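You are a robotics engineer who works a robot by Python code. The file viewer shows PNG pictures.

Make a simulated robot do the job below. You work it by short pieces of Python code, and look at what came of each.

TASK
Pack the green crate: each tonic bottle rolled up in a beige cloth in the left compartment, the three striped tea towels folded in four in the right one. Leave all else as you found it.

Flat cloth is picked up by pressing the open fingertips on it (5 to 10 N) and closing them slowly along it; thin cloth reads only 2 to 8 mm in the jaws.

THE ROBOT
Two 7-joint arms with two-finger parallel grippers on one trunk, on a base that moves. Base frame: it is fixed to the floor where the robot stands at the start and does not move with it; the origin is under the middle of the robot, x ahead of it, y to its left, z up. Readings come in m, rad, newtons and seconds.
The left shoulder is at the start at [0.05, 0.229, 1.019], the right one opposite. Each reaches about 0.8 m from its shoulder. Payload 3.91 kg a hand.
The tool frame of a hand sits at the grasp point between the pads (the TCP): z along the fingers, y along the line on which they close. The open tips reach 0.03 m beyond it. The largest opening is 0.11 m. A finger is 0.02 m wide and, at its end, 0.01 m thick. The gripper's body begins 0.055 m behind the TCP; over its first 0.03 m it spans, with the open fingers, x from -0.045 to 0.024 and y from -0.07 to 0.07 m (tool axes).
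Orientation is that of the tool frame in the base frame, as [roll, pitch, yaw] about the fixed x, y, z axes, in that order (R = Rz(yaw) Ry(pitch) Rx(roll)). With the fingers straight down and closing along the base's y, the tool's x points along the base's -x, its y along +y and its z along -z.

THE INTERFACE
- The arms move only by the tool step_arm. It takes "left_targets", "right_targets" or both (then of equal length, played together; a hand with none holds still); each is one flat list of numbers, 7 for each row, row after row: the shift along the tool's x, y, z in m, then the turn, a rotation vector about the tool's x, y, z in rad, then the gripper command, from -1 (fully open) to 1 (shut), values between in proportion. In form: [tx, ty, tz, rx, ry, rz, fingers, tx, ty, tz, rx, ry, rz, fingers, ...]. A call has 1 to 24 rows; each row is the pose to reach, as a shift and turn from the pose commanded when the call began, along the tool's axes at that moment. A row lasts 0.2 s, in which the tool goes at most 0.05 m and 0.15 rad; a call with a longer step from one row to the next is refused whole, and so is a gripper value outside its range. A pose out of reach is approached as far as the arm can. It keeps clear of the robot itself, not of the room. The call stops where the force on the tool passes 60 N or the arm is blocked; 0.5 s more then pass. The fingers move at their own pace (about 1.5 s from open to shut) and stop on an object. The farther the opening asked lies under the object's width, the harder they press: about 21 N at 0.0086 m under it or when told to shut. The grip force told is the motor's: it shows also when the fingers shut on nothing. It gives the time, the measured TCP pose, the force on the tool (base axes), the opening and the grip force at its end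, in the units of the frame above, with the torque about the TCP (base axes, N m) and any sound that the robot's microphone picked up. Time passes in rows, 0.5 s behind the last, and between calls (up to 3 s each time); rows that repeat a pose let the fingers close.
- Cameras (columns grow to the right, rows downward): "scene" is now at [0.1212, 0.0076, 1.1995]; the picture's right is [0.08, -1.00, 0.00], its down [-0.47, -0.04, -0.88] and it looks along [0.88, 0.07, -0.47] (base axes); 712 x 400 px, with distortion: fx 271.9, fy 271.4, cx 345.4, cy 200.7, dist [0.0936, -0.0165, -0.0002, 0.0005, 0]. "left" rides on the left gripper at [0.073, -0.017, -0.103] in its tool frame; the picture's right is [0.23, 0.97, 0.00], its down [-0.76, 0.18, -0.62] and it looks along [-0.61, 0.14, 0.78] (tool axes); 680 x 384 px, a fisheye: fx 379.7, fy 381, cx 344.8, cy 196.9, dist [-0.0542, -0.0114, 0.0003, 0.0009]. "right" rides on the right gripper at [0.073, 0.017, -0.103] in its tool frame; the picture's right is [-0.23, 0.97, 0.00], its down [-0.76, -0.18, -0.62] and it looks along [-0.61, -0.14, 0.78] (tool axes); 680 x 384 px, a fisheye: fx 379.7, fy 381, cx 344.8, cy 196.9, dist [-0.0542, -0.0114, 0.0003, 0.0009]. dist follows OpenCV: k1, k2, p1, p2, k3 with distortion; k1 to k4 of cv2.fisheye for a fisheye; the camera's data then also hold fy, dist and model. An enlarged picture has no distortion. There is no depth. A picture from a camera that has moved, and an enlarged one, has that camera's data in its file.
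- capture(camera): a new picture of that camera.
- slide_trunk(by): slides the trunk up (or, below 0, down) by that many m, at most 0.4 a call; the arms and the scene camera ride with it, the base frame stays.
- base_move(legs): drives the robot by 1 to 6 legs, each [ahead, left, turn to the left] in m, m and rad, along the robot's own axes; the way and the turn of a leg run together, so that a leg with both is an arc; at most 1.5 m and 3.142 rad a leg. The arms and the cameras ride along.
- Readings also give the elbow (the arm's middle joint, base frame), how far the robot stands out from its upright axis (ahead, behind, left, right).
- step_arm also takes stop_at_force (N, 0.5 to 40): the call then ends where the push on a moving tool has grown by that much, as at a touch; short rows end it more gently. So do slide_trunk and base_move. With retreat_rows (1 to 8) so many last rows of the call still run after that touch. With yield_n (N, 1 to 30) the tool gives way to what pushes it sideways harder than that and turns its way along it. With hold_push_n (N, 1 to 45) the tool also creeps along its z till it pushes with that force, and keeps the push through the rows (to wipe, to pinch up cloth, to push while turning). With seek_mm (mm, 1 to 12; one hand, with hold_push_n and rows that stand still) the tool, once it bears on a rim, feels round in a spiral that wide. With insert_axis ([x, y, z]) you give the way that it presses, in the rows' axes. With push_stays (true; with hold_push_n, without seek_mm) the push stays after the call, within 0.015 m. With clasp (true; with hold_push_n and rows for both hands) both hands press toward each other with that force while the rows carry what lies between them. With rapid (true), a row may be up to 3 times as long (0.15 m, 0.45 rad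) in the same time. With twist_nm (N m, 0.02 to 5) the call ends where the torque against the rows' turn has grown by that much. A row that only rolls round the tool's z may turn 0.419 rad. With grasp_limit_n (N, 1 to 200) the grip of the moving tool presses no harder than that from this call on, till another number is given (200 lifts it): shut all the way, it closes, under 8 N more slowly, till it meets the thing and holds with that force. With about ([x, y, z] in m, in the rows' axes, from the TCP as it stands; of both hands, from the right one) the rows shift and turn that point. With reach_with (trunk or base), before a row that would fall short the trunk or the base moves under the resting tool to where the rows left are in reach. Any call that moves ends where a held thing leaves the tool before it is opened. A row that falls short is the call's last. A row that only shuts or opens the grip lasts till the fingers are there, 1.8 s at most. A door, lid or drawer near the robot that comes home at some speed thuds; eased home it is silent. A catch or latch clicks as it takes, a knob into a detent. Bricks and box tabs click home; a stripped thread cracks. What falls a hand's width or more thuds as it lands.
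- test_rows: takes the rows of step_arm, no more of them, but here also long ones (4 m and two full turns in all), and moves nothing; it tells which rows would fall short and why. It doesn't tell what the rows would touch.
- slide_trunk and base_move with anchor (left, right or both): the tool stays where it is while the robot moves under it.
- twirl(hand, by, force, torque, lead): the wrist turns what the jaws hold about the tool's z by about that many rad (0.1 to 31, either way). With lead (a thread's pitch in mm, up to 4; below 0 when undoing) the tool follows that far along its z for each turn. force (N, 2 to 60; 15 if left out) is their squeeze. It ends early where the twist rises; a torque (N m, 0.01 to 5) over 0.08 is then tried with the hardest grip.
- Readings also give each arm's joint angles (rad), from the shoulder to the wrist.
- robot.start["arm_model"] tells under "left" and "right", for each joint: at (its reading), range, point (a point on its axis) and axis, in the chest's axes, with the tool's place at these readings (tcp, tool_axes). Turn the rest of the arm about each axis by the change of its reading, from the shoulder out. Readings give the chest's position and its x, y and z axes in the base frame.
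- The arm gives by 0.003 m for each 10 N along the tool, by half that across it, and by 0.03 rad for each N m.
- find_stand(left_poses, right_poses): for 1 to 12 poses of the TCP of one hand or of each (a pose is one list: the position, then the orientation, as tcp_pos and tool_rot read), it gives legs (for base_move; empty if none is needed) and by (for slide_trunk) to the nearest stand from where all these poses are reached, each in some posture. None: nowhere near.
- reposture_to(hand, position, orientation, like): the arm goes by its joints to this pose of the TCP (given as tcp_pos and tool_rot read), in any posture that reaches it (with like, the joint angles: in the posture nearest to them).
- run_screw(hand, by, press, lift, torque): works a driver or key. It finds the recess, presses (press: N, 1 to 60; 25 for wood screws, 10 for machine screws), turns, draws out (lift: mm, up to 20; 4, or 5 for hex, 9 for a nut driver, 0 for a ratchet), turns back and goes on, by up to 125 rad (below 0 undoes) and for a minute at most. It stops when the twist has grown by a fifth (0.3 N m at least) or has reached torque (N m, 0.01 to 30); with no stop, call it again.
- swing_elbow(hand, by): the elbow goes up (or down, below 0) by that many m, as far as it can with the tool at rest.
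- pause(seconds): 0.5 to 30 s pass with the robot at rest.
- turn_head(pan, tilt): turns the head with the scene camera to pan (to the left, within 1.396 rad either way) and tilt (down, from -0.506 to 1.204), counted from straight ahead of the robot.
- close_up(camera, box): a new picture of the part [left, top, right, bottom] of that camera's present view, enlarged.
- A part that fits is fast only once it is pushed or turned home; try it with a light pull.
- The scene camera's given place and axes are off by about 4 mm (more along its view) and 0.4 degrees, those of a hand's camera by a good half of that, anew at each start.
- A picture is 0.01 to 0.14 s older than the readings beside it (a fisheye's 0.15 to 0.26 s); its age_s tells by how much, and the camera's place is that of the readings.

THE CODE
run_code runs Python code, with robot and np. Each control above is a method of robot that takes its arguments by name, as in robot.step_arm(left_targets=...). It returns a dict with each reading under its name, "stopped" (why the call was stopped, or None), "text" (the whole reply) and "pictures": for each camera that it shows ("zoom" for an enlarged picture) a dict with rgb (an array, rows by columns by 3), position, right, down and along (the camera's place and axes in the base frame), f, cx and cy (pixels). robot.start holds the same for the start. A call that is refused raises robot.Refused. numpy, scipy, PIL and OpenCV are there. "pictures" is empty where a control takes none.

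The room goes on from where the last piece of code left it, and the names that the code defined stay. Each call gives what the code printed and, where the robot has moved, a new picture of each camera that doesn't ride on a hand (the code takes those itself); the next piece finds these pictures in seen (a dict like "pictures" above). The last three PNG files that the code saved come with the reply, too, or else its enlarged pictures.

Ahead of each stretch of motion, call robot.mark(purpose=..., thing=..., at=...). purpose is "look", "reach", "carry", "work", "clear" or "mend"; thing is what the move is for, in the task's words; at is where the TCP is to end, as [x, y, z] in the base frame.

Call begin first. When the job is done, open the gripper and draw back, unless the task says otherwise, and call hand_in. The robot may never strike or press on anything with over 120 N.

Request:
begin()

```text
The code runs in /workdir/runs/start0.
time_s: 0.0
left_tcp_pos: [0.4491, 0.1478, 1.0642]
left_tool_rot: [-3.14, -0.003, -3.138]
left_wrist_force: [0.0, 0.0, 0.0]
left_ft_torque: [0.0, 0.0, 0.0]
left_width: 0.11
left_finger_force: 0.1
left_joint angles: [2.325, 0.539, -1.899, 1.515, 2.203, -1.702, 0.915]
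left_elbow: [0.2551, 0.3722, 1.2031]
right_tcp_pos: [0.1475, -0.4735, 1.0519]
right_tool_rot: [-3.138, -0.006, 3.136]
right_wrist_force: [0.0, 0.0, 0.0]
right_ft_torque: [0.0, 0.0, 0.0]
right_width: 0.11
right_finger_force: 0.2
right_joint angles: [2.021, -0.012, 1.002, 2.075, 0.883, 1.784, 0.871]
right_elbow: [0.3252, -0.242, 1.164]
trunk travel left (down, up): [-0.239, 0.264]
robot x, y, heading: [-0.0042, 0.0018, -0.001]
stands out: [0.5, 0.3, 0.44, 0.54]
chest position: [-0.0, 0.0001, 1.0192]
chest axes: [[1.0, 0.0, 0.0], [0.0, 1.0, 0.0], [0.0, 0.0, 1.0]]
head pan, tilt: [0.082, 0.49]
at 0 s; pictures: scene
```

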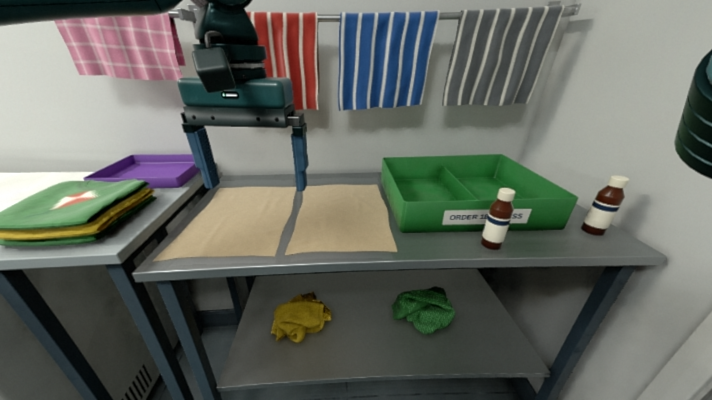

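```python
import numpy as np, json
from PIL import Image
print(robot.start.keys())
for k,v in robot.start.items():
    if k not in ('pictures',): print(k, v)
p=robot.start['pictures']['scene']
print({k:v for k,v in p.items() if k!='rgb'})
r=robot.close_up(camera='scene', box=[360,120,680,300])
print(r['text'])
r=robot.close_up(camera='scene', box=[120,130,440,310])
r=robot.close_up(camera='scene', box=[220,0,600,140])
```

```text
dict_keys(['stopped', 'text', 'time_s', 'left_tcp_pos', 'left_tool_rot', 'left_wrist_force', 'left_ft_torque', 'left_width', 'left_finger_force', 'left_joint angles', 'left_elbow', 'right_tcp_pos', 'right_tool_rot', 'right_wrist_force', 'right_ft_torque', 'right_width', 'right_finger_force', 'right_joint angles', 'right_elbow', 'trunk travel left (down, up)', 'robot x, y, heading', 'stands out', 'chest position', 'chest axes', 'head pan, tilt', 'pictures', 'arm_model'])
stopped None
text time_s: 0.0
left_tcp_pos: [0.4491, 0.1478, 1.0642]
left_tool_rot: [-3.14, -0.003, -3.138]
left_wrist_force: [0.0, 0.0, 0.0]
left_ft_torque: [0.0, 0.0, 0.0]
left_width: 0.11
left_finger_force: 0.1
left_joint angles: [2.325, 0.539, -1.899, 1.515, 2.203, -1.702, 0.915]
left_elbow: [0.2551, 0.3722, 1.2031]
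right_tcp_pos: [0.1475, -0.4735, 1.0519]
right_tool_rot: [-3.138, -0.006, 3.136]
right_wrist_force: [0.0, 0.0, 0.0]
right_ft_torque: [0.0, 0.0, 0.0]
right_width: 0.11
right_finger_force: 0.2
right_joint angles: [2.021, -0.012, 1.002, 2.075, 0.883, 1.784, 0.871]
right_elbow: [0.3252, -0.242, 1.164]
trunk travel left (down, up): [-0.239, 0.264]
robot x, y, heading: [-0.0042, 0.0018, -0.001]
stands out: [0.5, 0.3, 0.44, 0.54]
chest position: [-0.0, 0.0001, 1.0192]
chest axes: [[1.0, 0.0, 0.0], [0.0, 1.0, 0.0], [0.0, 0.0, 1.0]]
head pan, tilt: [0.082, 0.49]
time_s 0.0
left_tcp_pos [0.4491, 0.1478, 1.0642]
left_tool_rot [-3.14, -0.003, -3.138]
left_wrist_force [0.0, 0.0, 0.0]
left_ft_torque [0.0, 0.0, 0.0]
left_width 0.11
left_finger_force 0.1
left_joint angles [2.325, 0.539, -1.899, 1.515, 2.203, -1.702, 0.915]
left_elbow [0.2551, 0.3722, 1.2031]
right_tcp_pos [0.1475, -0.4735, 1.0519]
right_tool_rot [-3.138, -0.006, 3.136]
right_wrist_force [0.0, 0.0, 0.0]
right_ft_torque [0.0, 0.0, 0.0]
right_width 0.11
right_finger_force 0.2
right_joint angles [2.021, -0.012, 1.002, 2.075, 0.883, 1.784, 0.871]
right_elbow [0.3252, -0.242, 1.164]
trunk travel left (down, up) [-0.239, 0.264]
robot x, y, heading [-0.0042, 0.0018, -0.001]
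stands out [0.5, 0.3, 0.44, 0.54]
chest position [-0.0, 0.0001, 1.0192]
chest axes [[1.0, 0.0, 0.0], [0.0, 1.0, 0.0], [0.0, 0.0, 1.0]]
head pan, tilt [0.082, 0.49]
arm_model {'left': {'at': [2.32548, 0.53861, -1.89892, 1.51495, 2.20243, -1.70239, 0.9142], 'range': [[-1.15192, 2.96706], [-0.40143, 2.56563], [-2.56563, 2.56563], [0.03491, 2.51327], [-2.86234, 2.86234], [-2.00713, 2.00713], [-3.00197, 3.00197]], 'point': [[0.05, 0.1646, 0.0], [0.05, 0.229, 0.0], [0.1082, 0.2767, 0.0547], [0.2553, 0.3718, 0.1842], [0.3256, 0.3078, 0.2084], [0.4498, 0.1481, 0.2351], [0.4495, 0.148, 0.1801]], 'axis': [[0.0, -1.0, 0.0], [-0.685, 0.0, 0.7285], [-0.6254, -0.513, -0.588], [0.5281, 0.2766, -0.8029], [-0.6086, 0.7827, -0.1307], [-0.7898, -0.6133, 0.0047], [0.004, 0.0025, 1.0]], 'slides': [False, False, False, False, False, False, False], 'tcp': [0.449, 0.1476, 0.0451], 'tool_axes': [[-1.0, -0.0037, 0.004], [-0.0037, 1.0, -0.0025], [-0.004, -0.0025, -1.0]]}, 'right': {'at': [2.02161, -0.01257, 1.00182, 2.0752, 0.88296, 1.78408, 0.87074], 'range': [[-1.15192, 2.96706], [-0.40143, 2.56563], [-2.56563, 2.56563], [0.03491, 2.51327], [-2.86234, 2.86234], [-2.00713, 2.00713], [-3.00197, 3.00197]], 'point': [[0.05, -0.1646, 0.0], [0.05, -0.229, 0.0], [0.1337, -0.2278, 0.0405], [0.3245, -0.2419, 0.1448], [0.2774, -0.3212, 0.1781], [0.1485, -0.4729, 0.2226], [0.1482, -0.4731, 0.1676]], 'axis': [[0.0, -1.0, 0.0], [0.4356, 0.0, -0.9001], [0.9001, 0.0126, 0.4356], [0.3731, -0.5388, -0.7553], [-0.6321, -0.7436, 0.2182], [0.7616, -0.648, -0.002], [-0.0059, -0.0038, -1.0]], 'slides': [False, False, False, False, False, False, False], 'tcp': [0.1474, -0.4736, 0.0326], 'tool_axes': [[-1.0, 0.0049, 0.0059], [0.0049, 1.0, -0.0038], [-0.0059, -0.0038, -1.0]]}}
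{'position': array([0.1212, 0.0076, 1.1995]), 'right': array([ 0.082 , -0.9966,  0.    ]), 'down': array([-0.4698, -0.0387, -0.8819]), 'along': array([ 0.879 ,  0.0723, -0.4714]), 'f': 271.9, 'cx': 345.4, 'cy': 200.7, 'fy': 271.4, 'dist': array([ 0.0936, -0.0165, -0.0002,  0.0005,  0.    ]), 'model': 'radial', 'age_s': 0.028}
2.23 times; it has an f, cx and cy of its own
at 0 s; pictures: 002_zoom.png, 003_zoom.png, 004_zoom.png
```

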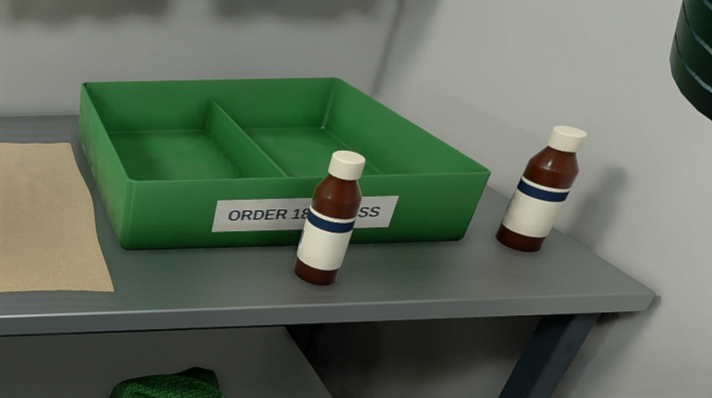

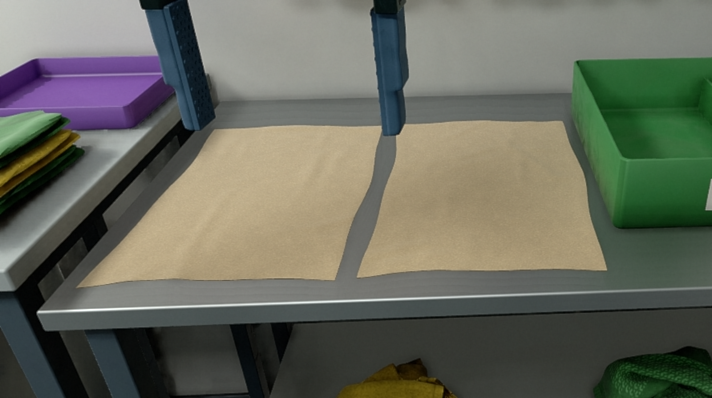

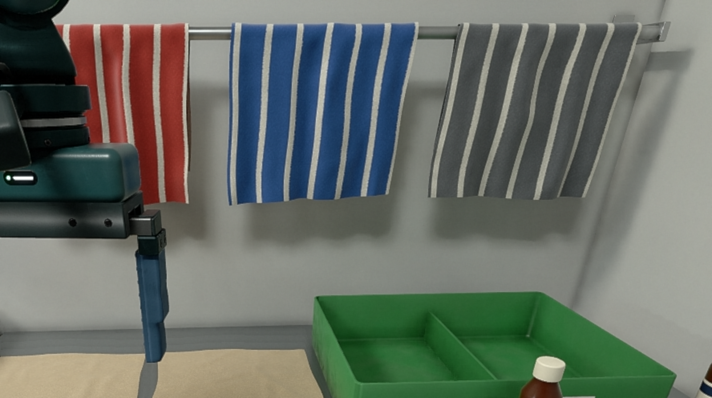

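```python
import cv2, pickle, os
from scipy.spatial.transform import Rotation as Rot
def save(p,name,scale=1):
    im=Image.fromarray(np.asarray(p['rgb']).astype(np.uint8))
    if scale!=1: im=im.resize((int(im.width*scale),int(im.height*scale)),Image.LANCZOS)
    im.save(name+'.png')
def cap(c):
    r=robot.capture(camera=c); return r['pictures'][c]
def ray(p,u,v):
    f=p['f']; fy=p.get('fy',f); 
    K=np.array([[f,0,p['cx']],[0,fy,p['cy']],[0,0,1.]])
    pt=np.array([[[u,v]]],float)
    if p.get('dist') is not None and p.get('model') is not None:
        if p['model']=='radial':
            x=cv2.undistortPointsIter(pt,K,np.array(p['dist'],float),None,None,(3,100,1e-10))[0,0]
        else:
            x=cv2.fisheye.undistortPoints(pt,K,np.array(p['dist'],float)[:4])[0,0]
    else:
        x=np.array([(u-p['cx'])/f,(v-p['cy'])/fy])
    d=x[0]*np.array(p['right'])+x[1]*np.array(p['down'])+np.array(p['along'])
    return np.array(p['position']), d/np.linalg.norm(d)
def onz(p,u,v,z):
    o,d=ray(p,u,v); return o+d*(z-o[2])/d[2]
def onx(p,u,v,x):
    o,d=ray(p,u,v); return o+d*(x-o[0])/d[0]
def proj(p,P):
    P=np.atleast_2d(np.array(P,float))-np.array(p['position'])
    C=np.stack([P@np.array(p['right']),P@np.array(p['down']),P@np.array(p['along'])],1)
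    f=p['f']; fy=p.get('fy',f); K=np.array([[f,0,p['cx']],[0,fy,p['cy']],[0,0,1.]])
    if p.get('model')=='radial':
        return cv2.projectPoints(C,np.zeros(3),np.zeros(3),K,np.array(p['dist'],float))[0][:,0]
    if p.get('model') is not None:
        return cv2.fisheye.projectPoints(C[None],np.zeros(3),np.zeros(3),K,np.array(p['dist'],float)[:4])[0][0]
    return np.stack([C[:,0]/C[:,2]*f+p['cx'],C[:,1]/C[:,2]*fy+p['cy']],1)
def tri(*obs):
    A=np.zeros((3,3));b=np.zeros(3);rs=[]
    for p,u,v in obs:
        o,d=ray(p,u,v); M=np.eye(3)-np.outer(d,d); A+=M;b+=M@o;rs.append((o,M))
    X=np.linalg.solve(A,b)
    return X,[round(float(np.linalg.norm(M@(X-o))),4) for o,M in rs]
np.set_printoptions(precision=4,suppress=True,linewidth=160)
S0=cap('scene');L0=cap('left');R0=cap('right')
print({k:v for k,v in L0.items() if k!='rgb'})
save(S0,'S0',2);save(L0,'L0',2);save(R0,'R0',2)
print(os.getcwd())
```

```text
{'position': array([0.3768, 0.1311, 1.1678]), 'right': array([-0.2294,  0.9733, -0.0022]), 'down': array([0.7631, 0.1812, 0.6203]), 'along': array([ 0.6042,  0.1407, -0.7843]), 'f': 379.7, 'cx': 344.8, 'cy': 196.9, 'fy': 381.0, 'dist': array([-0.0542, -0.0114,  0.0003,  0.0009]), 'model': 'fisheye', 'age_s': 0.225}
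/workdir/runs/start0
at 0 s; pictures: S0.png, L0.png, R0.png
```

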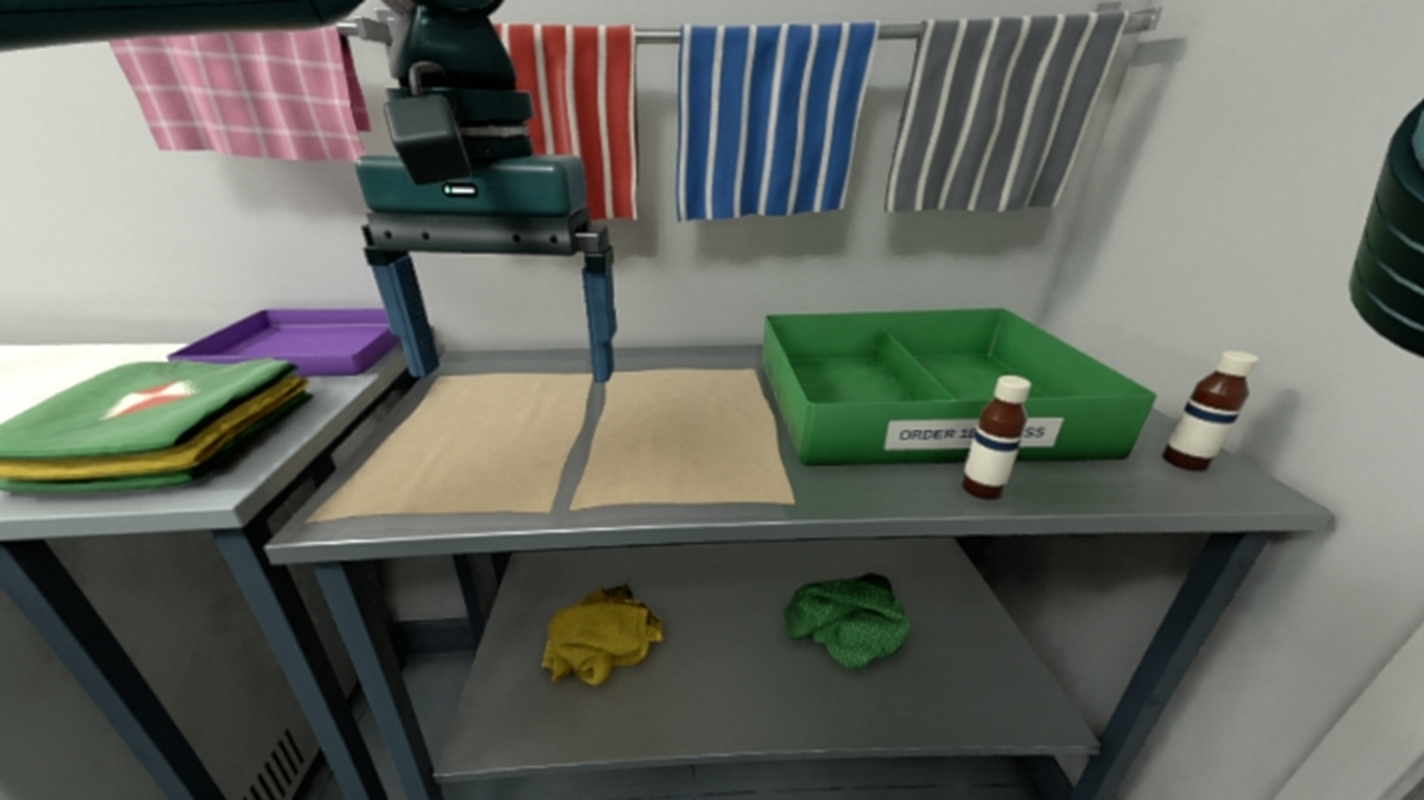

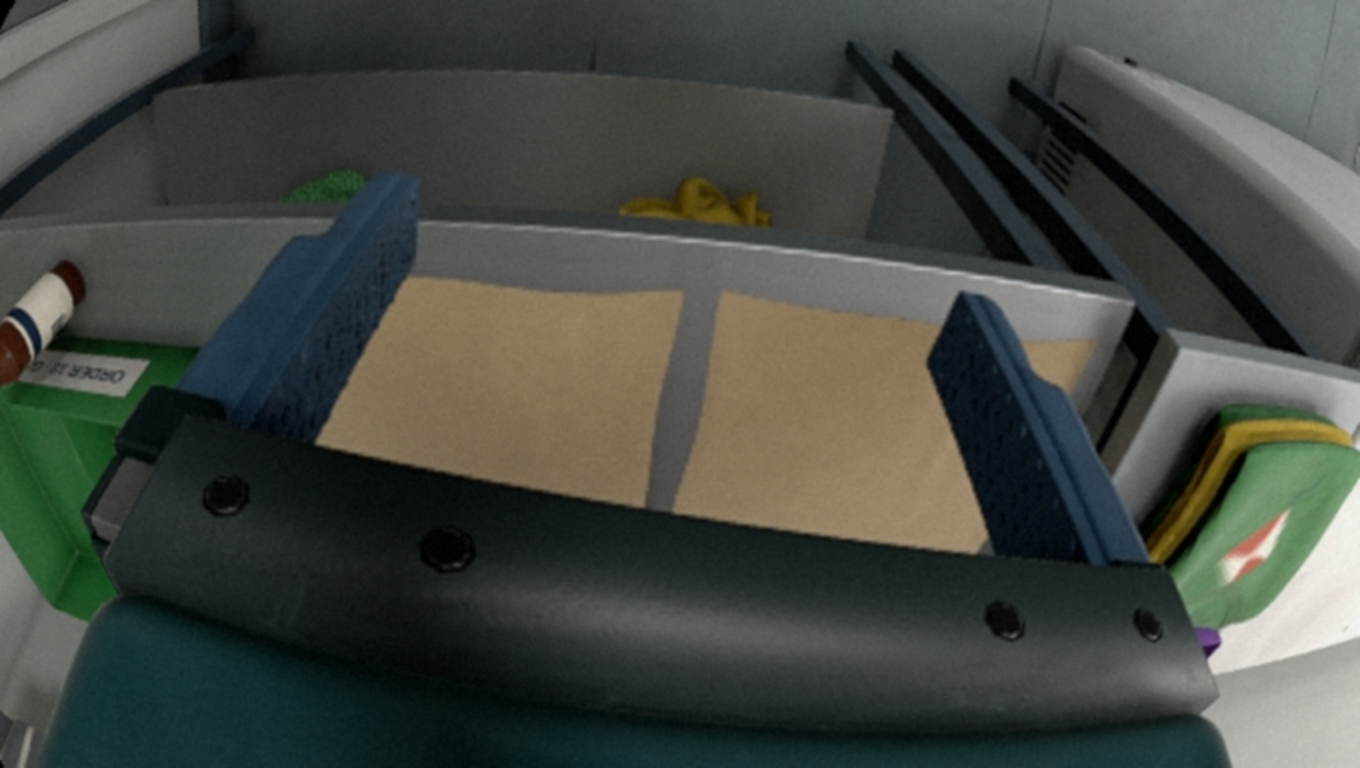

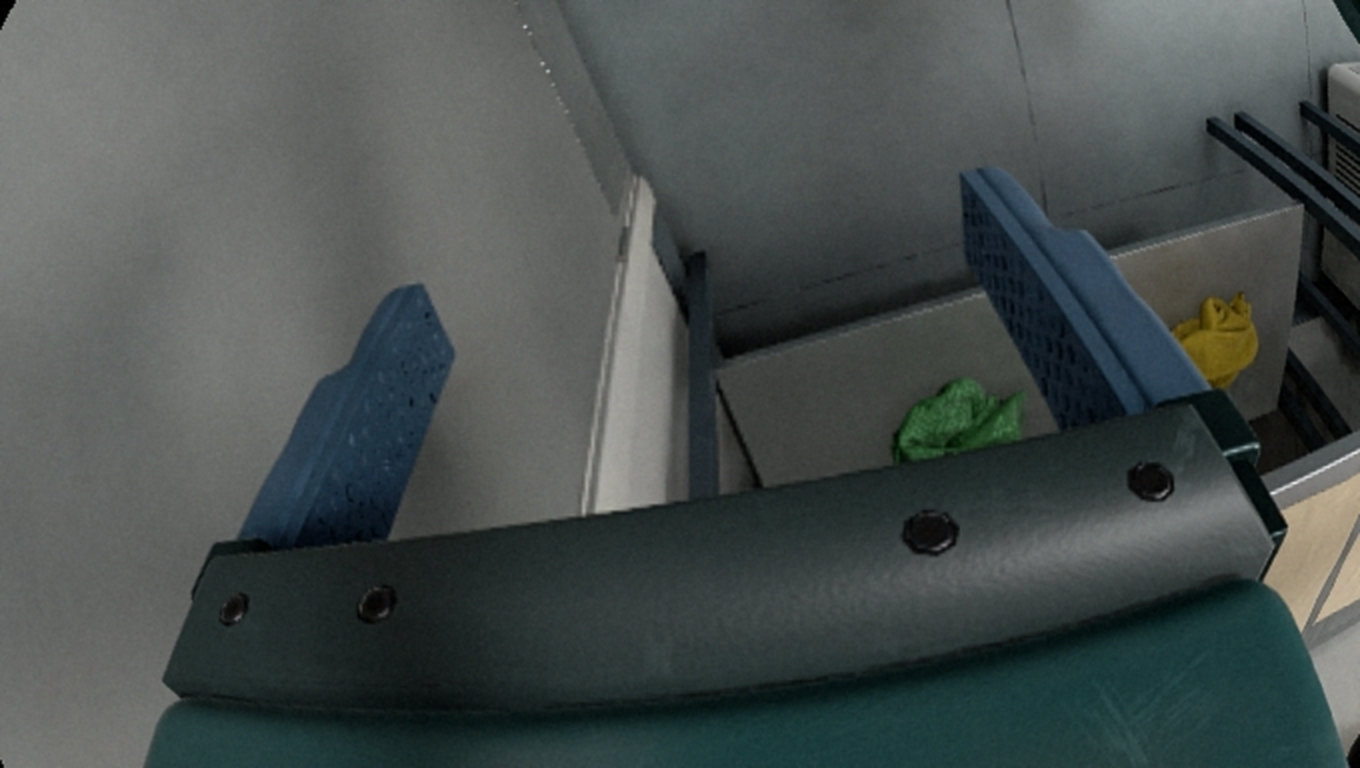

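```python
def h(u,v,s=2): return ((u+.5)/s-.5,(v+.5)/s-.5)
print(tri((S0,*h(551,513)),(L0,*h(722,291))))
print(tri((S0,*h(570,510)),(L0,*h(683,290))))
print(tri((S0,*h(266,546)),(L0,*h(1134,301))))
print('label',tri((S0,*h(886,421)),(L0,*h(126,396))),tri((S0,*h(886,449)),(L0,*h(151,361))))
print('othertable',tri((S0,*h(236,513)),(L0,*h(1180,348))))
for z in (0.78,0.80,0.82):
    print(z)
    for n,uv in dict(tFL=(266,546),tFR=(1333,514),tBL=(442,351),AFL=(307,522),AFR=(551,513),ABL=(440,376),ABR=(592,374),BFL=(570,510),BFR=(794,503),BBL=(610,372),BBR=(755,369),cFL=(803,464),cFR=(1128,458),b1=(982,490),b2=(1186,462)).items():
        print('  ',n,onz(S0,*h(*uv),z))
```

```text
(array([0.5769, 0.1967, 0.8117]), [0.0015, 0.0015])
(array([0.5786, 0.1757, 0.8159]), [0.0017, 0.0017])
(array([0.5157, 0.4577, 0.807 ]), [0.0034, 0.0034])
label (array([ 0.6873, -0.1703,  0.8783]), [0.0024, 0.0024]) (array([ 0.6938, -0.1779,  0.8351]), [0.0035, 0.0035])
othertable (array([0.5205, 0.4793, 0.8437]), [0.0016, 0.0016])
0.78
   tFL [0.5436 0.4937 0.78  ]
   tFR [ 0.6983 -0.658   0.78  ]
   tBL [1.0729 0.5714 0.78  ]
   AFL [0.582  0.4789 0.78  ]
   AFR [0.6133 0.2135 0.78  ]
   ABL [0.9637 0.5211 0.78  ]
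   ABR [0.9953 0.2593 0.78  ]
   BFL [0.6202 0.1929 0.78  ]
   BFR [ 0.655  -0.0729  0.78  ]
   BBL [1.0065 0.2289 0.78  ]
   BBR [ 1.0414 -0.0344  0.78  ]
   cFL [ 0.7392 -0.092   0.78  ]
   cFR [ 0.794  -0.5132  0.78  ]
   b1 [ 0.7031 -0.3032  0.78  ]
   b2 [ 0.7913 -0.5772  0.78  ]
0.8
   tFL [0.5235 0.4706 0.8   ]
   tFR [ 0.6708 -0.6263  0.8   ]
   tBL [1.0275 0.5445 0.8   ]
   AFL [0.5601 0.4564 0.8   ]
   AFR [0.5898 0.2037 0.8   ]
   ABL [0.9235 0.4966 0.8   ]
   ABR [0.9537 0.2473 0.8   ]
   BFL [0.5964 0.1841 0.8   ]
   BFR [ 0.6295 -0.0691  0.8   ]
   BBL [0.9643 0.2183 0.8   ]
   BBR [ 0.9975 -0.0324  0.8   ]
   cFL [ 0.7097 -0.0872  0.8   ]
   cFR [ 0.7619 -0.4884  0.8   ]
   b1 [ 0.6754 -0.2884  0.8   ]
   b2 [ 0.7594 -0.5493  0.8   ]
0.82
   tFL [0.5034 0.4474 0.82  ]
   tFR [ 0.6433 -0.5946  0.82  ]
   tBL [0.9821 0.5177 0.82  ]
   AFL [0.5381 0.434  0.82  ]
   AFR [0.5664 0.1939 0.82  ]
   ABL [0.8833 0.4721 0.82  ]
   ABR [0.912  0.2353 0.82  ]
   BFL [0.5726 0.1753 0.82  ]
   BFR [ 0.6041 -0.0652  0.82  ]
   BBL [0.9221 0.2078 0.82  ]
   BBR [ 0.9537 -0.0304  0.82  ]
   cFL [ 0.6802 -0.0825  0.82  ]
   cFR [ 0.7299 -0.4636  0.82  ]
   b1 [ 0.6476 -0.2736  0.82  ]
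   b2 [ 0.7274 -0.5214  0.82  ]
at 0 s; pictures: none, as the robot has not moved
```

```python
TH=0.133; ZT=0.81
def Rz(a): return np.array([[np.cos(a),-np.sin(a),0],[np.sin(a),np.cos(a),0],[0,0,1.]])
def T(P): return Rz(-TH)@np.array(P,float)   # base->table
def B(P): return Rz(TH)@np.array(P,float)
def onu(p,u,v,U):
    o,d=ray(p,u,v); o=T(o);d=T(d); return o+d*(U-o[0])/d[0]
def onv(p,u,v,V):
    o,d=ray(p,u,v); o=T(o);d=T(d); return o+d*(V-o[1])/d[1]
for uv in [(560,10),(600,110),(640,175),(680,250),(715,315),(850,283),(1100,205)]:
    print('floor R',uv,T(onz(R0,*h(*uv),0)))
for n,uv in dict(tFL=(266,546),tFR=(1333,514),tBL=(442,351),tB=(760,346),AFL=(307,522),AFR=(551,513),ABL=(440,376),ABR=(592,374),BFL=(570,510),BFR=(794,503),BBL=(610,372),BBR=(755,369),cFL=(803,464),cFR=(1128,458),b1=(982,490),b2=(1186,462)).items():
    print('  ',n,T(onz(S0,*h(*uv),ZT)))
print('crate top', onu(S0,*h(806,403),0.675), onu(S0,*h(1157,394),0.675))
for uv in [(766,316),(1003,308),(806,403),(1157,394)]: print(T(onz(S0,*h(*uv),0.895)))
print('b1 top',onu(S0,*h(1014,381),0.617),'b2 top',onu(S0,*h(1240,356),0.665))
for U in (0.95,1.0,1.05):
    print(U,[onu(S0,*h(*uv),U) for uv in [(682,25),(878,22),(678,221),(843,208),(925,20),(1128,12),(886,211),(1055,206),(633,26),(637,219)]])
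robot.close_up(camera='scene', box=[440,160,660,270])
robot.close_up(camera='scene', box=[400,0,620,124])
robot.close_up(camera='scene', box=[40,0,340,130])
```

```text
floor R (560, 10) [ 0.1033 -0.7144  0.    ]
floor R (600, 110) [ 0.2817 -0.7243  0.    ]
floor R (640, 175) [ 0.4103 -0.7095  0.    ]
floor R (680, 250) [ 0.5635 -0.6999  0.    ]
floor R (715, 315) [ 0.7085 -0.6894  0.    ]
floor R (850, 283) [ 0.7284 -0.4407  0.    ]
floor R (1100, 205) [0.7177 0.0661 0.    ]
   tFL [0.5698 0.3868 0.81  ]
   tFR [ 0.5703 -0.6922  0.81  ]
   tBL [1.0664 0.3932 0.81  ]
   tB [ 1.0649 -0.1857  0.81  ]
   AFL [0.6033 0.3684 0.81  ]
   AFR [0.5994 0.1204 0.81  ]
   ABL [0.9597 0.3603 0.81  ]
   ABR [0.9566 0.1154 0.81  ]
   BFL [0.6032 0.1006 0.81  ]
   BFR [ 0.6024 -0.1484  0.81  ]
   BBL [0.9632 0.0861 0.81  ]
   BBR [ 0.9628 -0.1605  0.81  ]
   cFL [ 0.6776 -0.1763  0.81  ]
   cFR [ 0.6762 -0.5707  0.81  ]
   b1 [ 0.6184 -0.3662  0.81  ]
   b2 [ 0.6658 -0.6292  0.81  ]
crate top [ 0.675  -0.1708  0.898 ] [ 0.675  -0.5685  0.8988]
[ 0.9895 -0.1782  0.895 ]
[ 0.9983 -0.5776  0.895 ]
[ 0.6805 -0.1724  0.895 ]
[ 0.6819 -0.5756  0.895 ]
b1 top [ 0.617  -0.3629  0.9493] b2 top [ 0.665  -0.6255  0.9482]
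0.95 [array([ 0.95  , -0.0392,  1.2813]), array([ 0.95  , -0.2814,  1.2824]), array([ 0.95  , -0.0314,  1.0553]), array([ 0.95  , -0.271 ,  1.0693]), array([ 0.95  , -0.3391,  1.283 ]), array([ 0.95  , -0.585 ,  1.2827]), array([ 0.95  , -0.3343,  1.0637]), array([ 0.95  , -0.5758,  1.0625]), array([0.95  , 0.0207, 1.2798]), array([0.95  , 0.0279, 1.0584])]
1.0 [array([ 1.    , -0.041 ,  1.2862]), array([ 1.    , -0.2978,  1.2874]), array([ 1.    , -0.0327,  1.0466]), array([ 1.    , -0.2868,  1.0615]), array([ 1.    , -0.3591,  1.288 ]), array([ 1.    , -0.6198,  1.2877]), array([ 1.    , -0.354 ,  1.0555]), array([ 1.    , -0.61  ,  1.0542]), array([1.    , 0.0225, 1.2846]), array([1.    , 0.0301, 1.0499])]
1.05 [array([ 1.05  , -0.0429,  1.2911]), array([ 1.05  , -0.3143,  1.2924]), array([ 1.05  , -0.0341,  1.0379]), array([ 1.05  , -0.3027,  1.0536]), array([ 1.05  , -0.379 ,  1.2931]), array([ 1.05  , -0.6545,  1.2927]), array([ 1.05  , -0.3736,  1.0473]), array([ 1.05  , -0.6442,  1.046 ]), array([1.05  , 0.0243, 1.2894]), array([1.05  , 0.0323, 1.0414])]
at 0 s; pictures: 008_zoom.png, 009_zoom.png, 010_zoom.png
```

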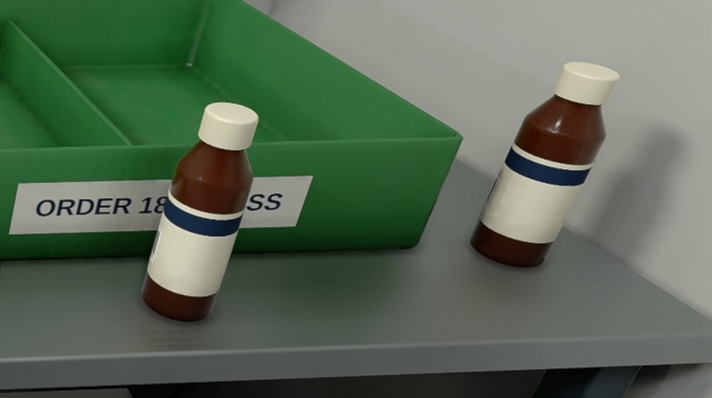

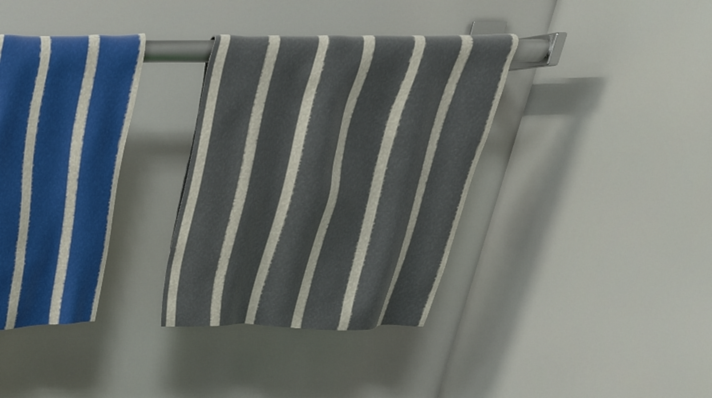

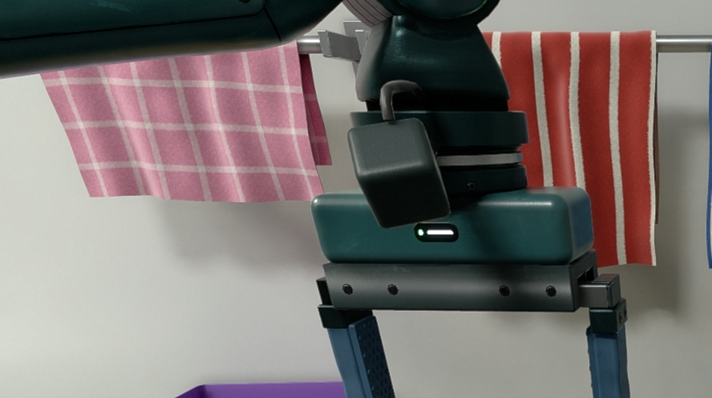

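```python
AM=robot.start['arm_model']
ST=dict(robot.start)
def upd(r,show=True):
    for k,v in r.items():
        if k not in('pictures',): ST[k]=v
    if show:
        s=''
        for hd in('left','right'):
            s+=f"{hd[0].upper()} tcpT {T(ST[hd+'_tcp_pos'])} w {ST[hd+'_width']} g {ST[hd+'_finger_force']} F {ST[hd+'_wrist_force']} elbT {T(ST[hd+'_elbow'])} q {ST[hd+'_joint angles']}\n"
        print(s+f"t {ST['time_s']} stopped: {r.get('stopped')}")
        known=('time_s','left_','right_','trunk','robot x','stands','chest','head pan')
        ex=[l for l in r['text'].split('\n') if not l.startswith(known)]
        if ex: print('  |',' / '.join(ex))
    return r
robot.mark(purpose='look',thing='tonic bottles, beige cloths and crate',at=list(ST['right_tcp_pos']))
r=upd(robot.turn_head(pan=0.0,tilt=0.85))
S1=cap('scene'); save(S1,'S1',2)
```

```text
L tcpT [0.4647 0.0869 1.0642] w 0.11 g 0.2 F [0.0, 0.0, 0.0] elbT [0.3022 0.3351 1.2031] q [2.325, 0.539, -1.899, 1.515, 2.203, -1.702, 0.915]
R tcpT [ 0.0834 -0.4889  1.0519] w 0.11 g 0.1 F [-0.1, 0.0, 0.1] elbT [ 0.2902 -0.283   1.164 ] q [2.021, -0.012, 1.002, 2.075, 0.883, 1.784, 0.871]
t 1.2 stopped: None
at 1 s; pictures: scene, S1.png
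```

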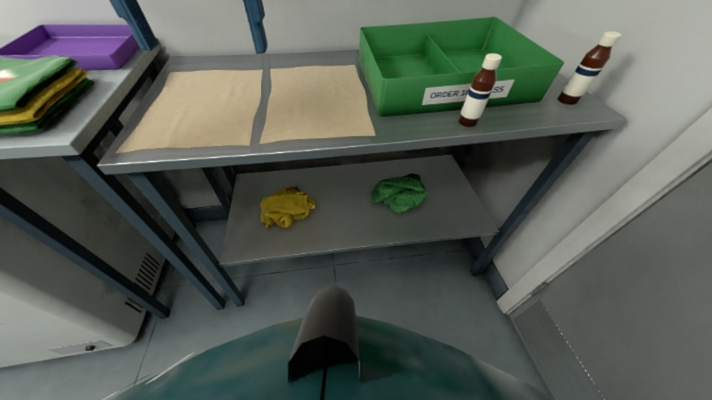

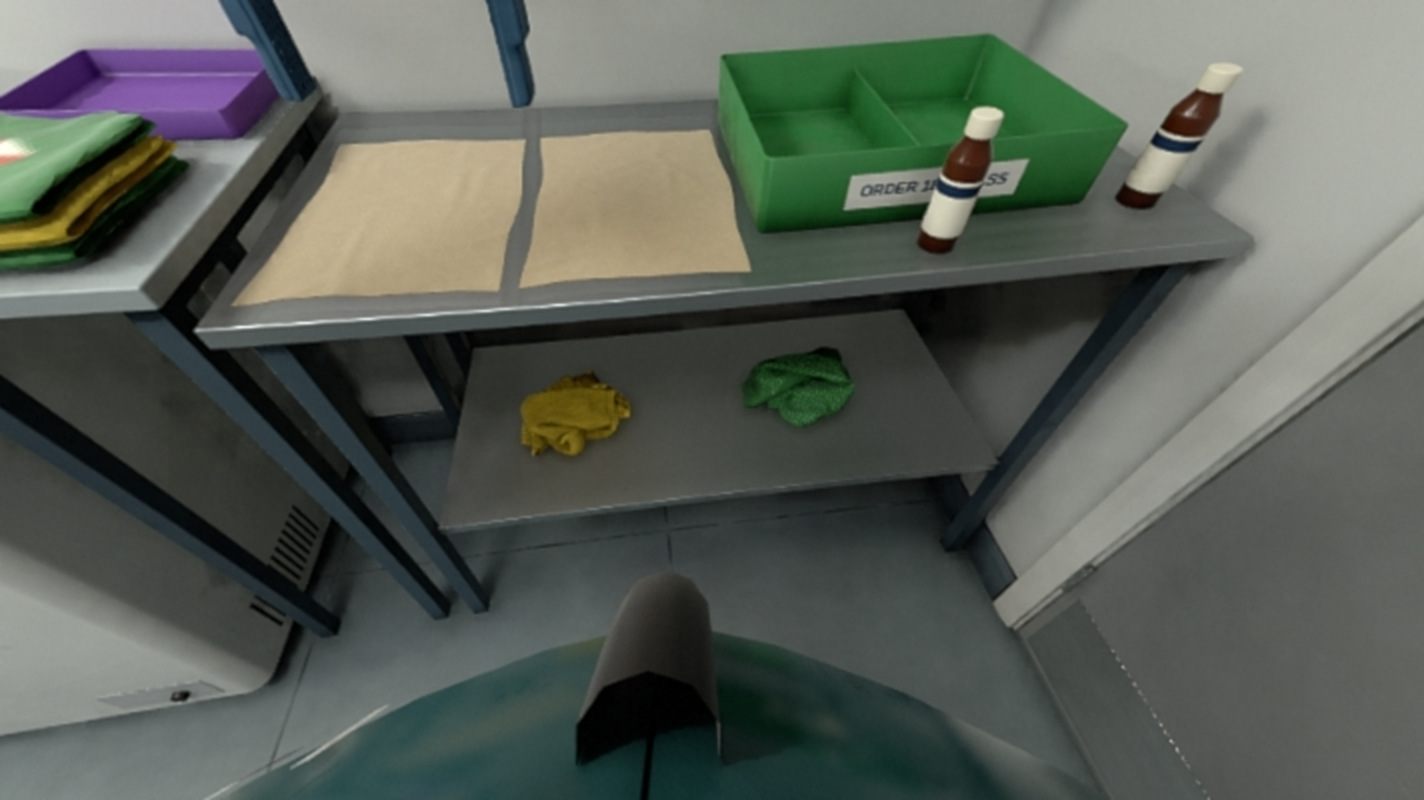

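```python
from scipy.optimize import least_squares
from scipy.spatial.transform import Slerp
from scipy.interpolate import PchipInterpolator
def fk(hd,q):
    m=AM[hd]; R=np.eye(3); t=np.zeros(3); pts=[]
    for i in range(7):
        a=np.array(m['axis'][i]); a=a/np.linalg.norm(a); p=np.array(m['point'][i])
        pts.append(R@p+t)
        Ri=Rot.from_rotvec(a*(q[i]-m['at'][i])).as_matrix()
        t=R@(p-Ri@p)+t; R=R@Ri
    return R@np.array(m['tcp'])+t, R@np.array(m['tool_axes']).T, np.array(pts)
def chestT():
    return T(ST['chest position']), Rz(-TH)@np.array(ST['chest axes']).T
def poseT(hd):
    return T(ST[hd+'_tcp_pos']), Rz(-TH)@Rot.from_euler('xyz',ST[hd+'_tool_rot']).as_matrix()
def ik(hd,P,R,q0,chest=None,w=0.02):
    c,Rc=chest if chest is not None else chestT()
    Pl=Rc.T@(np.array(P)-c); Rl=Rc.T@R
    rg=np.array(AM[hd]['range']); q0=np.clip(q0,rg[:,0]+.031,rg[:,1]-.031)
    def f(q):
        p,r,_=fk(hd,q)
        return np.r_[(p-Pl)*10,Rot.from_matrix(r@Rl.T).as_rotvec()*2,w*(q-q0)]
    s=least_squares(f,q0,bounds=(rg[:,0]+.03,rg[:,1]-.03))
    p,r,pts=fk(hd,s.x)
    return s.x,np.linalg.norm(p-Pl),Rot.from_matrix(r@Rl.T).magnitude(),pts@Rc.T+c
def ori(z,y):
    z=np.array(z,float); z/=np.linalg.norm(z); y=np.array(y,float); y=y-z*(y@z); y/=np.linalg.norm(y)
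    return np.stack([np.cross(y,z),y,z],1)
def rot(ax,deg): 
    ax=np.array(ax,float); return Rot.from_rotvec(ax/np.linalg.norm(ax)*np.radians(deg)).as_matrix()
U_,V_,Z_=np.eye(3)
DOWN=ori([0,0,-1],[0,1,0])
def gcmd(w): return float(np.clip(1-2*w/0.11,-1,1))
GRIP={'left':-1.0,'right':-1.0}
def dense(hd,wps,start=None,n=40):
    """wps: list of (P,R,g) in table frame; smooth curve through them"""
    P0,R0=start if start is not None else poseT(hd)
    Ps=[P0];Rs=[R0];gs=[GRIP[hd]]
    for w in wps:
        Ps.append(Ps[-1] if w[0] is None else np.array(w[0],float)); Rs.append(Rs[-1] if w[1] is None else w[1]); gs.append(gs[-1] if (len(w)<3 or w[2] is None) else w[2])
    return np.array(Ps),Rot.from_matrix(np.array(Rs)),np.array(gs)
def plan(hands,v=0.04,w=0.12,smooth=True,ease=True,starts=None,nmin=1):
    """hands: {hd: wps}; all with the same number of waypoints. returns {hd:[(P,R,g)...]}"""
    D={hd:dense(hd,wps,None if starts is None else starts.get(hd)) for hd,wps in hands.items()}
    K=len(next(iter(D.values()))[0])
    seg=np.zeros(K-1)+1e-3
    for hd,(Ps,Rs,gs) in D.items():
        for i in range(K-1):
            seg[i]=max(seg[i],np.linalg.norm(Ps[i+1]-Ps[i])/v,(Rs[i].inv()*Rs[i+1]).magnitude()/w)
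    s=np.r_[0,np.cumsum(seg)]; ss=np.linspace(0,s[-1],400)
    F={};cost=np.zeros(399)
    for hd,(Ps,Rs,gs) in D.items():
        fp=PchipInterpolator(s,Ps) if (smooth and K>2) else (lambda t,Ps=Ps: np.stack([np.interp(t,s,Ps[:,k]) for k in range(3)],-1))
        fr=Slerp(s,Rs); F[hd]=(fp,fr,gs)
        pp=fp(ss); rr=fr(ss)
        cost=np.maximum(cost,np.maximum(np.linalg.norm(np.diff(pp,axis=0),axis=1)/v,(rr[:-1].inv()*rr[1:]).magnitude()/w))
    c=np.r_[0,np.cumsum(cost+1e-9)]; L=c[-1]
    if ease and L>2:
        n=int(np.ceil(L+1)); st=np.ones(n); st[0]=.55; st[-1]=.45
    else:
        n=max(nmin,int(np.ceil(L))); st=np.ones(n)
    tt=np.clip(np.interp(np.cumsum(st)/st.sum()*L,c,ss),0,s[-1])
    return {hd:[(fp(t),fr(t).as_matrix(),float(np.interp(t,s,gs))) for t in tt] for hd,(fp,fr,gs) in F.items()}
def torows(seq,P0,R0):
    out=[]
    for P,R,g in seq:
        out+=list(R0.T@(np.array(P)-P0))+list(Rot.from_matrix(R0.T@R).as_rotvec())+[float(np.clip(g,-1,1))]
    return [float(x) for x in out]
CMD={'left':None,'right':None}
def cmdpose(hd):
    P,R=poseT(hd)
    if CMD[hd] is not None and np.linalg.norm(CMD[hd][0]-P)<0.004 and Rot.from_matrix(CMD[hd][1].T@R).magnitude()<0.02: return CMD[hd]
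    return P,R
def run(seqs,show=True,**kw):
    n=len(next(iter(seqs.values()))); nc=int(np.ceil(n/24)); per=int(np.ceil(n/nc)); r=None
    for i in range(0,n,per):
        a={hd+'_targets':torows(s[i:i+per],*cmdpose(hd)) for hd,s in seqs.items()}
        r=upd(robot.step_arm(**a,**kw),show and i+per>=n)
        for hd,s in seqs.items():
            l=s[i:i+per][-1]; GRIP[hd]=l[2]; CMD[hd]=None
        if r['stopped']:
            if not(show and i+per>=n): print('STOPPED',r['stopped'])
            break
    return r
def go(v=0.04,w=0.12,smooth=True,show=True,kw={},**hands):
    return run(plan(hands,v,w,smooth),show,**kw)
def test(**hands):
    a={}
    for hd,wps in hands.items():
        Ps,Rs,gs=dense(hd,wps); a[hd+'_targets']=torows([(Ps[i],Rs[i].as_matrix(),gs[i]) for i in range(1,len(Ps))],*poseT(hd))
    r=robot.test_rows(**a); print('TEST:',r['text']); return r
def sim(hd,wps,chest=None,start=None,q=None,every=3):
    s=plan({hd:wps},starts=None if start is None else {hd:start})[hd]; q=np.array(ST[hd+'_joint angles']) if q is None else q
    for i,(P,R,g) in enumerate(s):
        q,e,er,pts=ik(hd,P,R,q,chest)
        if i%every==0 or i==len(s)-1 or e>0.003: print(i,'P',P.round(3),'q',q.round(2),'err %.3f %.2f'%(e,er),'elb',pts[3].round(2),'wr',pts[5].round(2))
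    return q
def baseT():
    x,y,a=ST['robot x, y, heading']; p=T([x,y,0]); return p[0],p[1],a-TH
def leg(u,v,a):
    u0,v0,a0=baseT(); d=(Rz(-a0)@np.array([u-u0,v-v0,0]))[:2]; th=a-a0
    if abs(th)>1e-6:
        V=np.array([[np.sin(th),-(1-np.cos(th))],[1-np.cos(th),np.sin(th)]])/th; d=np.linalg.solve(V,d)
    return [float(d[0]),float(d[1]),float(th)]
def ortho(p,z,ur=(0.55,1.1),vr=(-0.72,0.42),res=0.001,name=None,grid=0.05,marks=()):
    us=np.arange(ur[1],ur[0],-res); vs=np.arange(vr[1],vr[0],-res)
    UU,VV=np.meshgrid(us,vs,indexing='ij'); P=np.stack([UU.ravel(),VV.ravel(),np.full(UU.size,z)],1)@Rz(TH).T
    uv=proj(p,P).reshape(len(us),len(vs),2).astype(np.float32)
    im=cv2.remap(np.asarray(p['rgb']).astype(np.uint8),uv[...,0],uv[...,1],cv2.INTER_CUBIC)
    if grid:
        ov=im.copy()
        for u in np.arange(np.ceil(ur[0]/grid)*grid,ur[1],grid):
            y=int(round((ur[1]-u)/res)); cv2.line(ov,(0,y),(im.shape[1],y),(255,255,0),1); cv2.putText(im,'%.2f'%u,(2,y-2),0,0.4,(255,0,0),1);cv2.putText(ov,'%.2f'%u,(2,y-2),0,0.4,(255,0,0),1)
        for v in np.arange(np.ceil(vr[0]/grid)*grid,vr[1],grid):
            x=int(round((vr[1]-v)/res)); cv2.line(ov,(x,0),(x,im.shape[0]),(255,255,0),1); cv2.putText(im,'%.2f'%v,(x+2,12),0,0.4,(255,0,0),1);cv2.putText(ov,'%.2f'%v,(x+2,12),0,0.4,(255,0,0),1)
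        im=cv2.addWeighted(im,0.72,ov,0.28,0)
    for m in marks: cv2.circle(im,(int((vr[1]-m[1])/res),int((ur[1]-m[0])/res)),4,(255,0,255),1)
    if name: Image.fromarray(im).save(name+'.png')
    return im
def zoom(box,c='scene'): return robot.close_up(camera=c,box=[int(b) for b in box])['pictures']['zoom']
def zat(P,half=60,c='scene',p=None):
    p=p or cap(c); u,v=proj(p,B(P))[0]; H,W=p['rgb'].shape[:2]; hh=half*H/W
    u=np.clip(u,half,W-half); v=np.clip(v,hh,H-hh)
    return zoom([u-half,v-hh,u+half,v+hh],c)
for hd in('left','right'):
    p,r,_=fk(hd,ST[hd+'_joint angles']); c,Rc=chestT(); print(Rc@p+c,poseT(hd)[0],Rot.from_matrix((Rc@r).T@poseT(hd)[1]).magnitude())
Zb1=zat([0.618,-0.365,0.88],80); Zb2=zat([0.665,-0.628,0.88],80)
save(Zb1,'Zb1',2);save(Zb2,'Zb2',2)
_=ortho(S1,ZT,name='O1')
print({k:v for k,v in Zb1.items() if k!='rgb'})
```

```text
[0.4646 0.0869 1.0641] [0.4647 0.0869 1.0642] 0.002712442029037187
[ 0.0832 -0.489   1.0517] [ 0.0834 -0.4889  1.0519] 0.0006503847561663066
{'position': array([ 0.1084, -0.    ,  1.1686]), 'right': array([-0.0005, -1.    ,  0.    ]), 'down': array([-0.75  ,  0.0004, -0.6614]), 'along': array([ 0.6614, -0.0004, -0.75  ]), 'f': 1217.9, 'cx': -219.3, 'cy': 669.2, 'age_s': 0.04}
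at 1 s; pictures: Zb1.png, Zb2.png, O1.png
```

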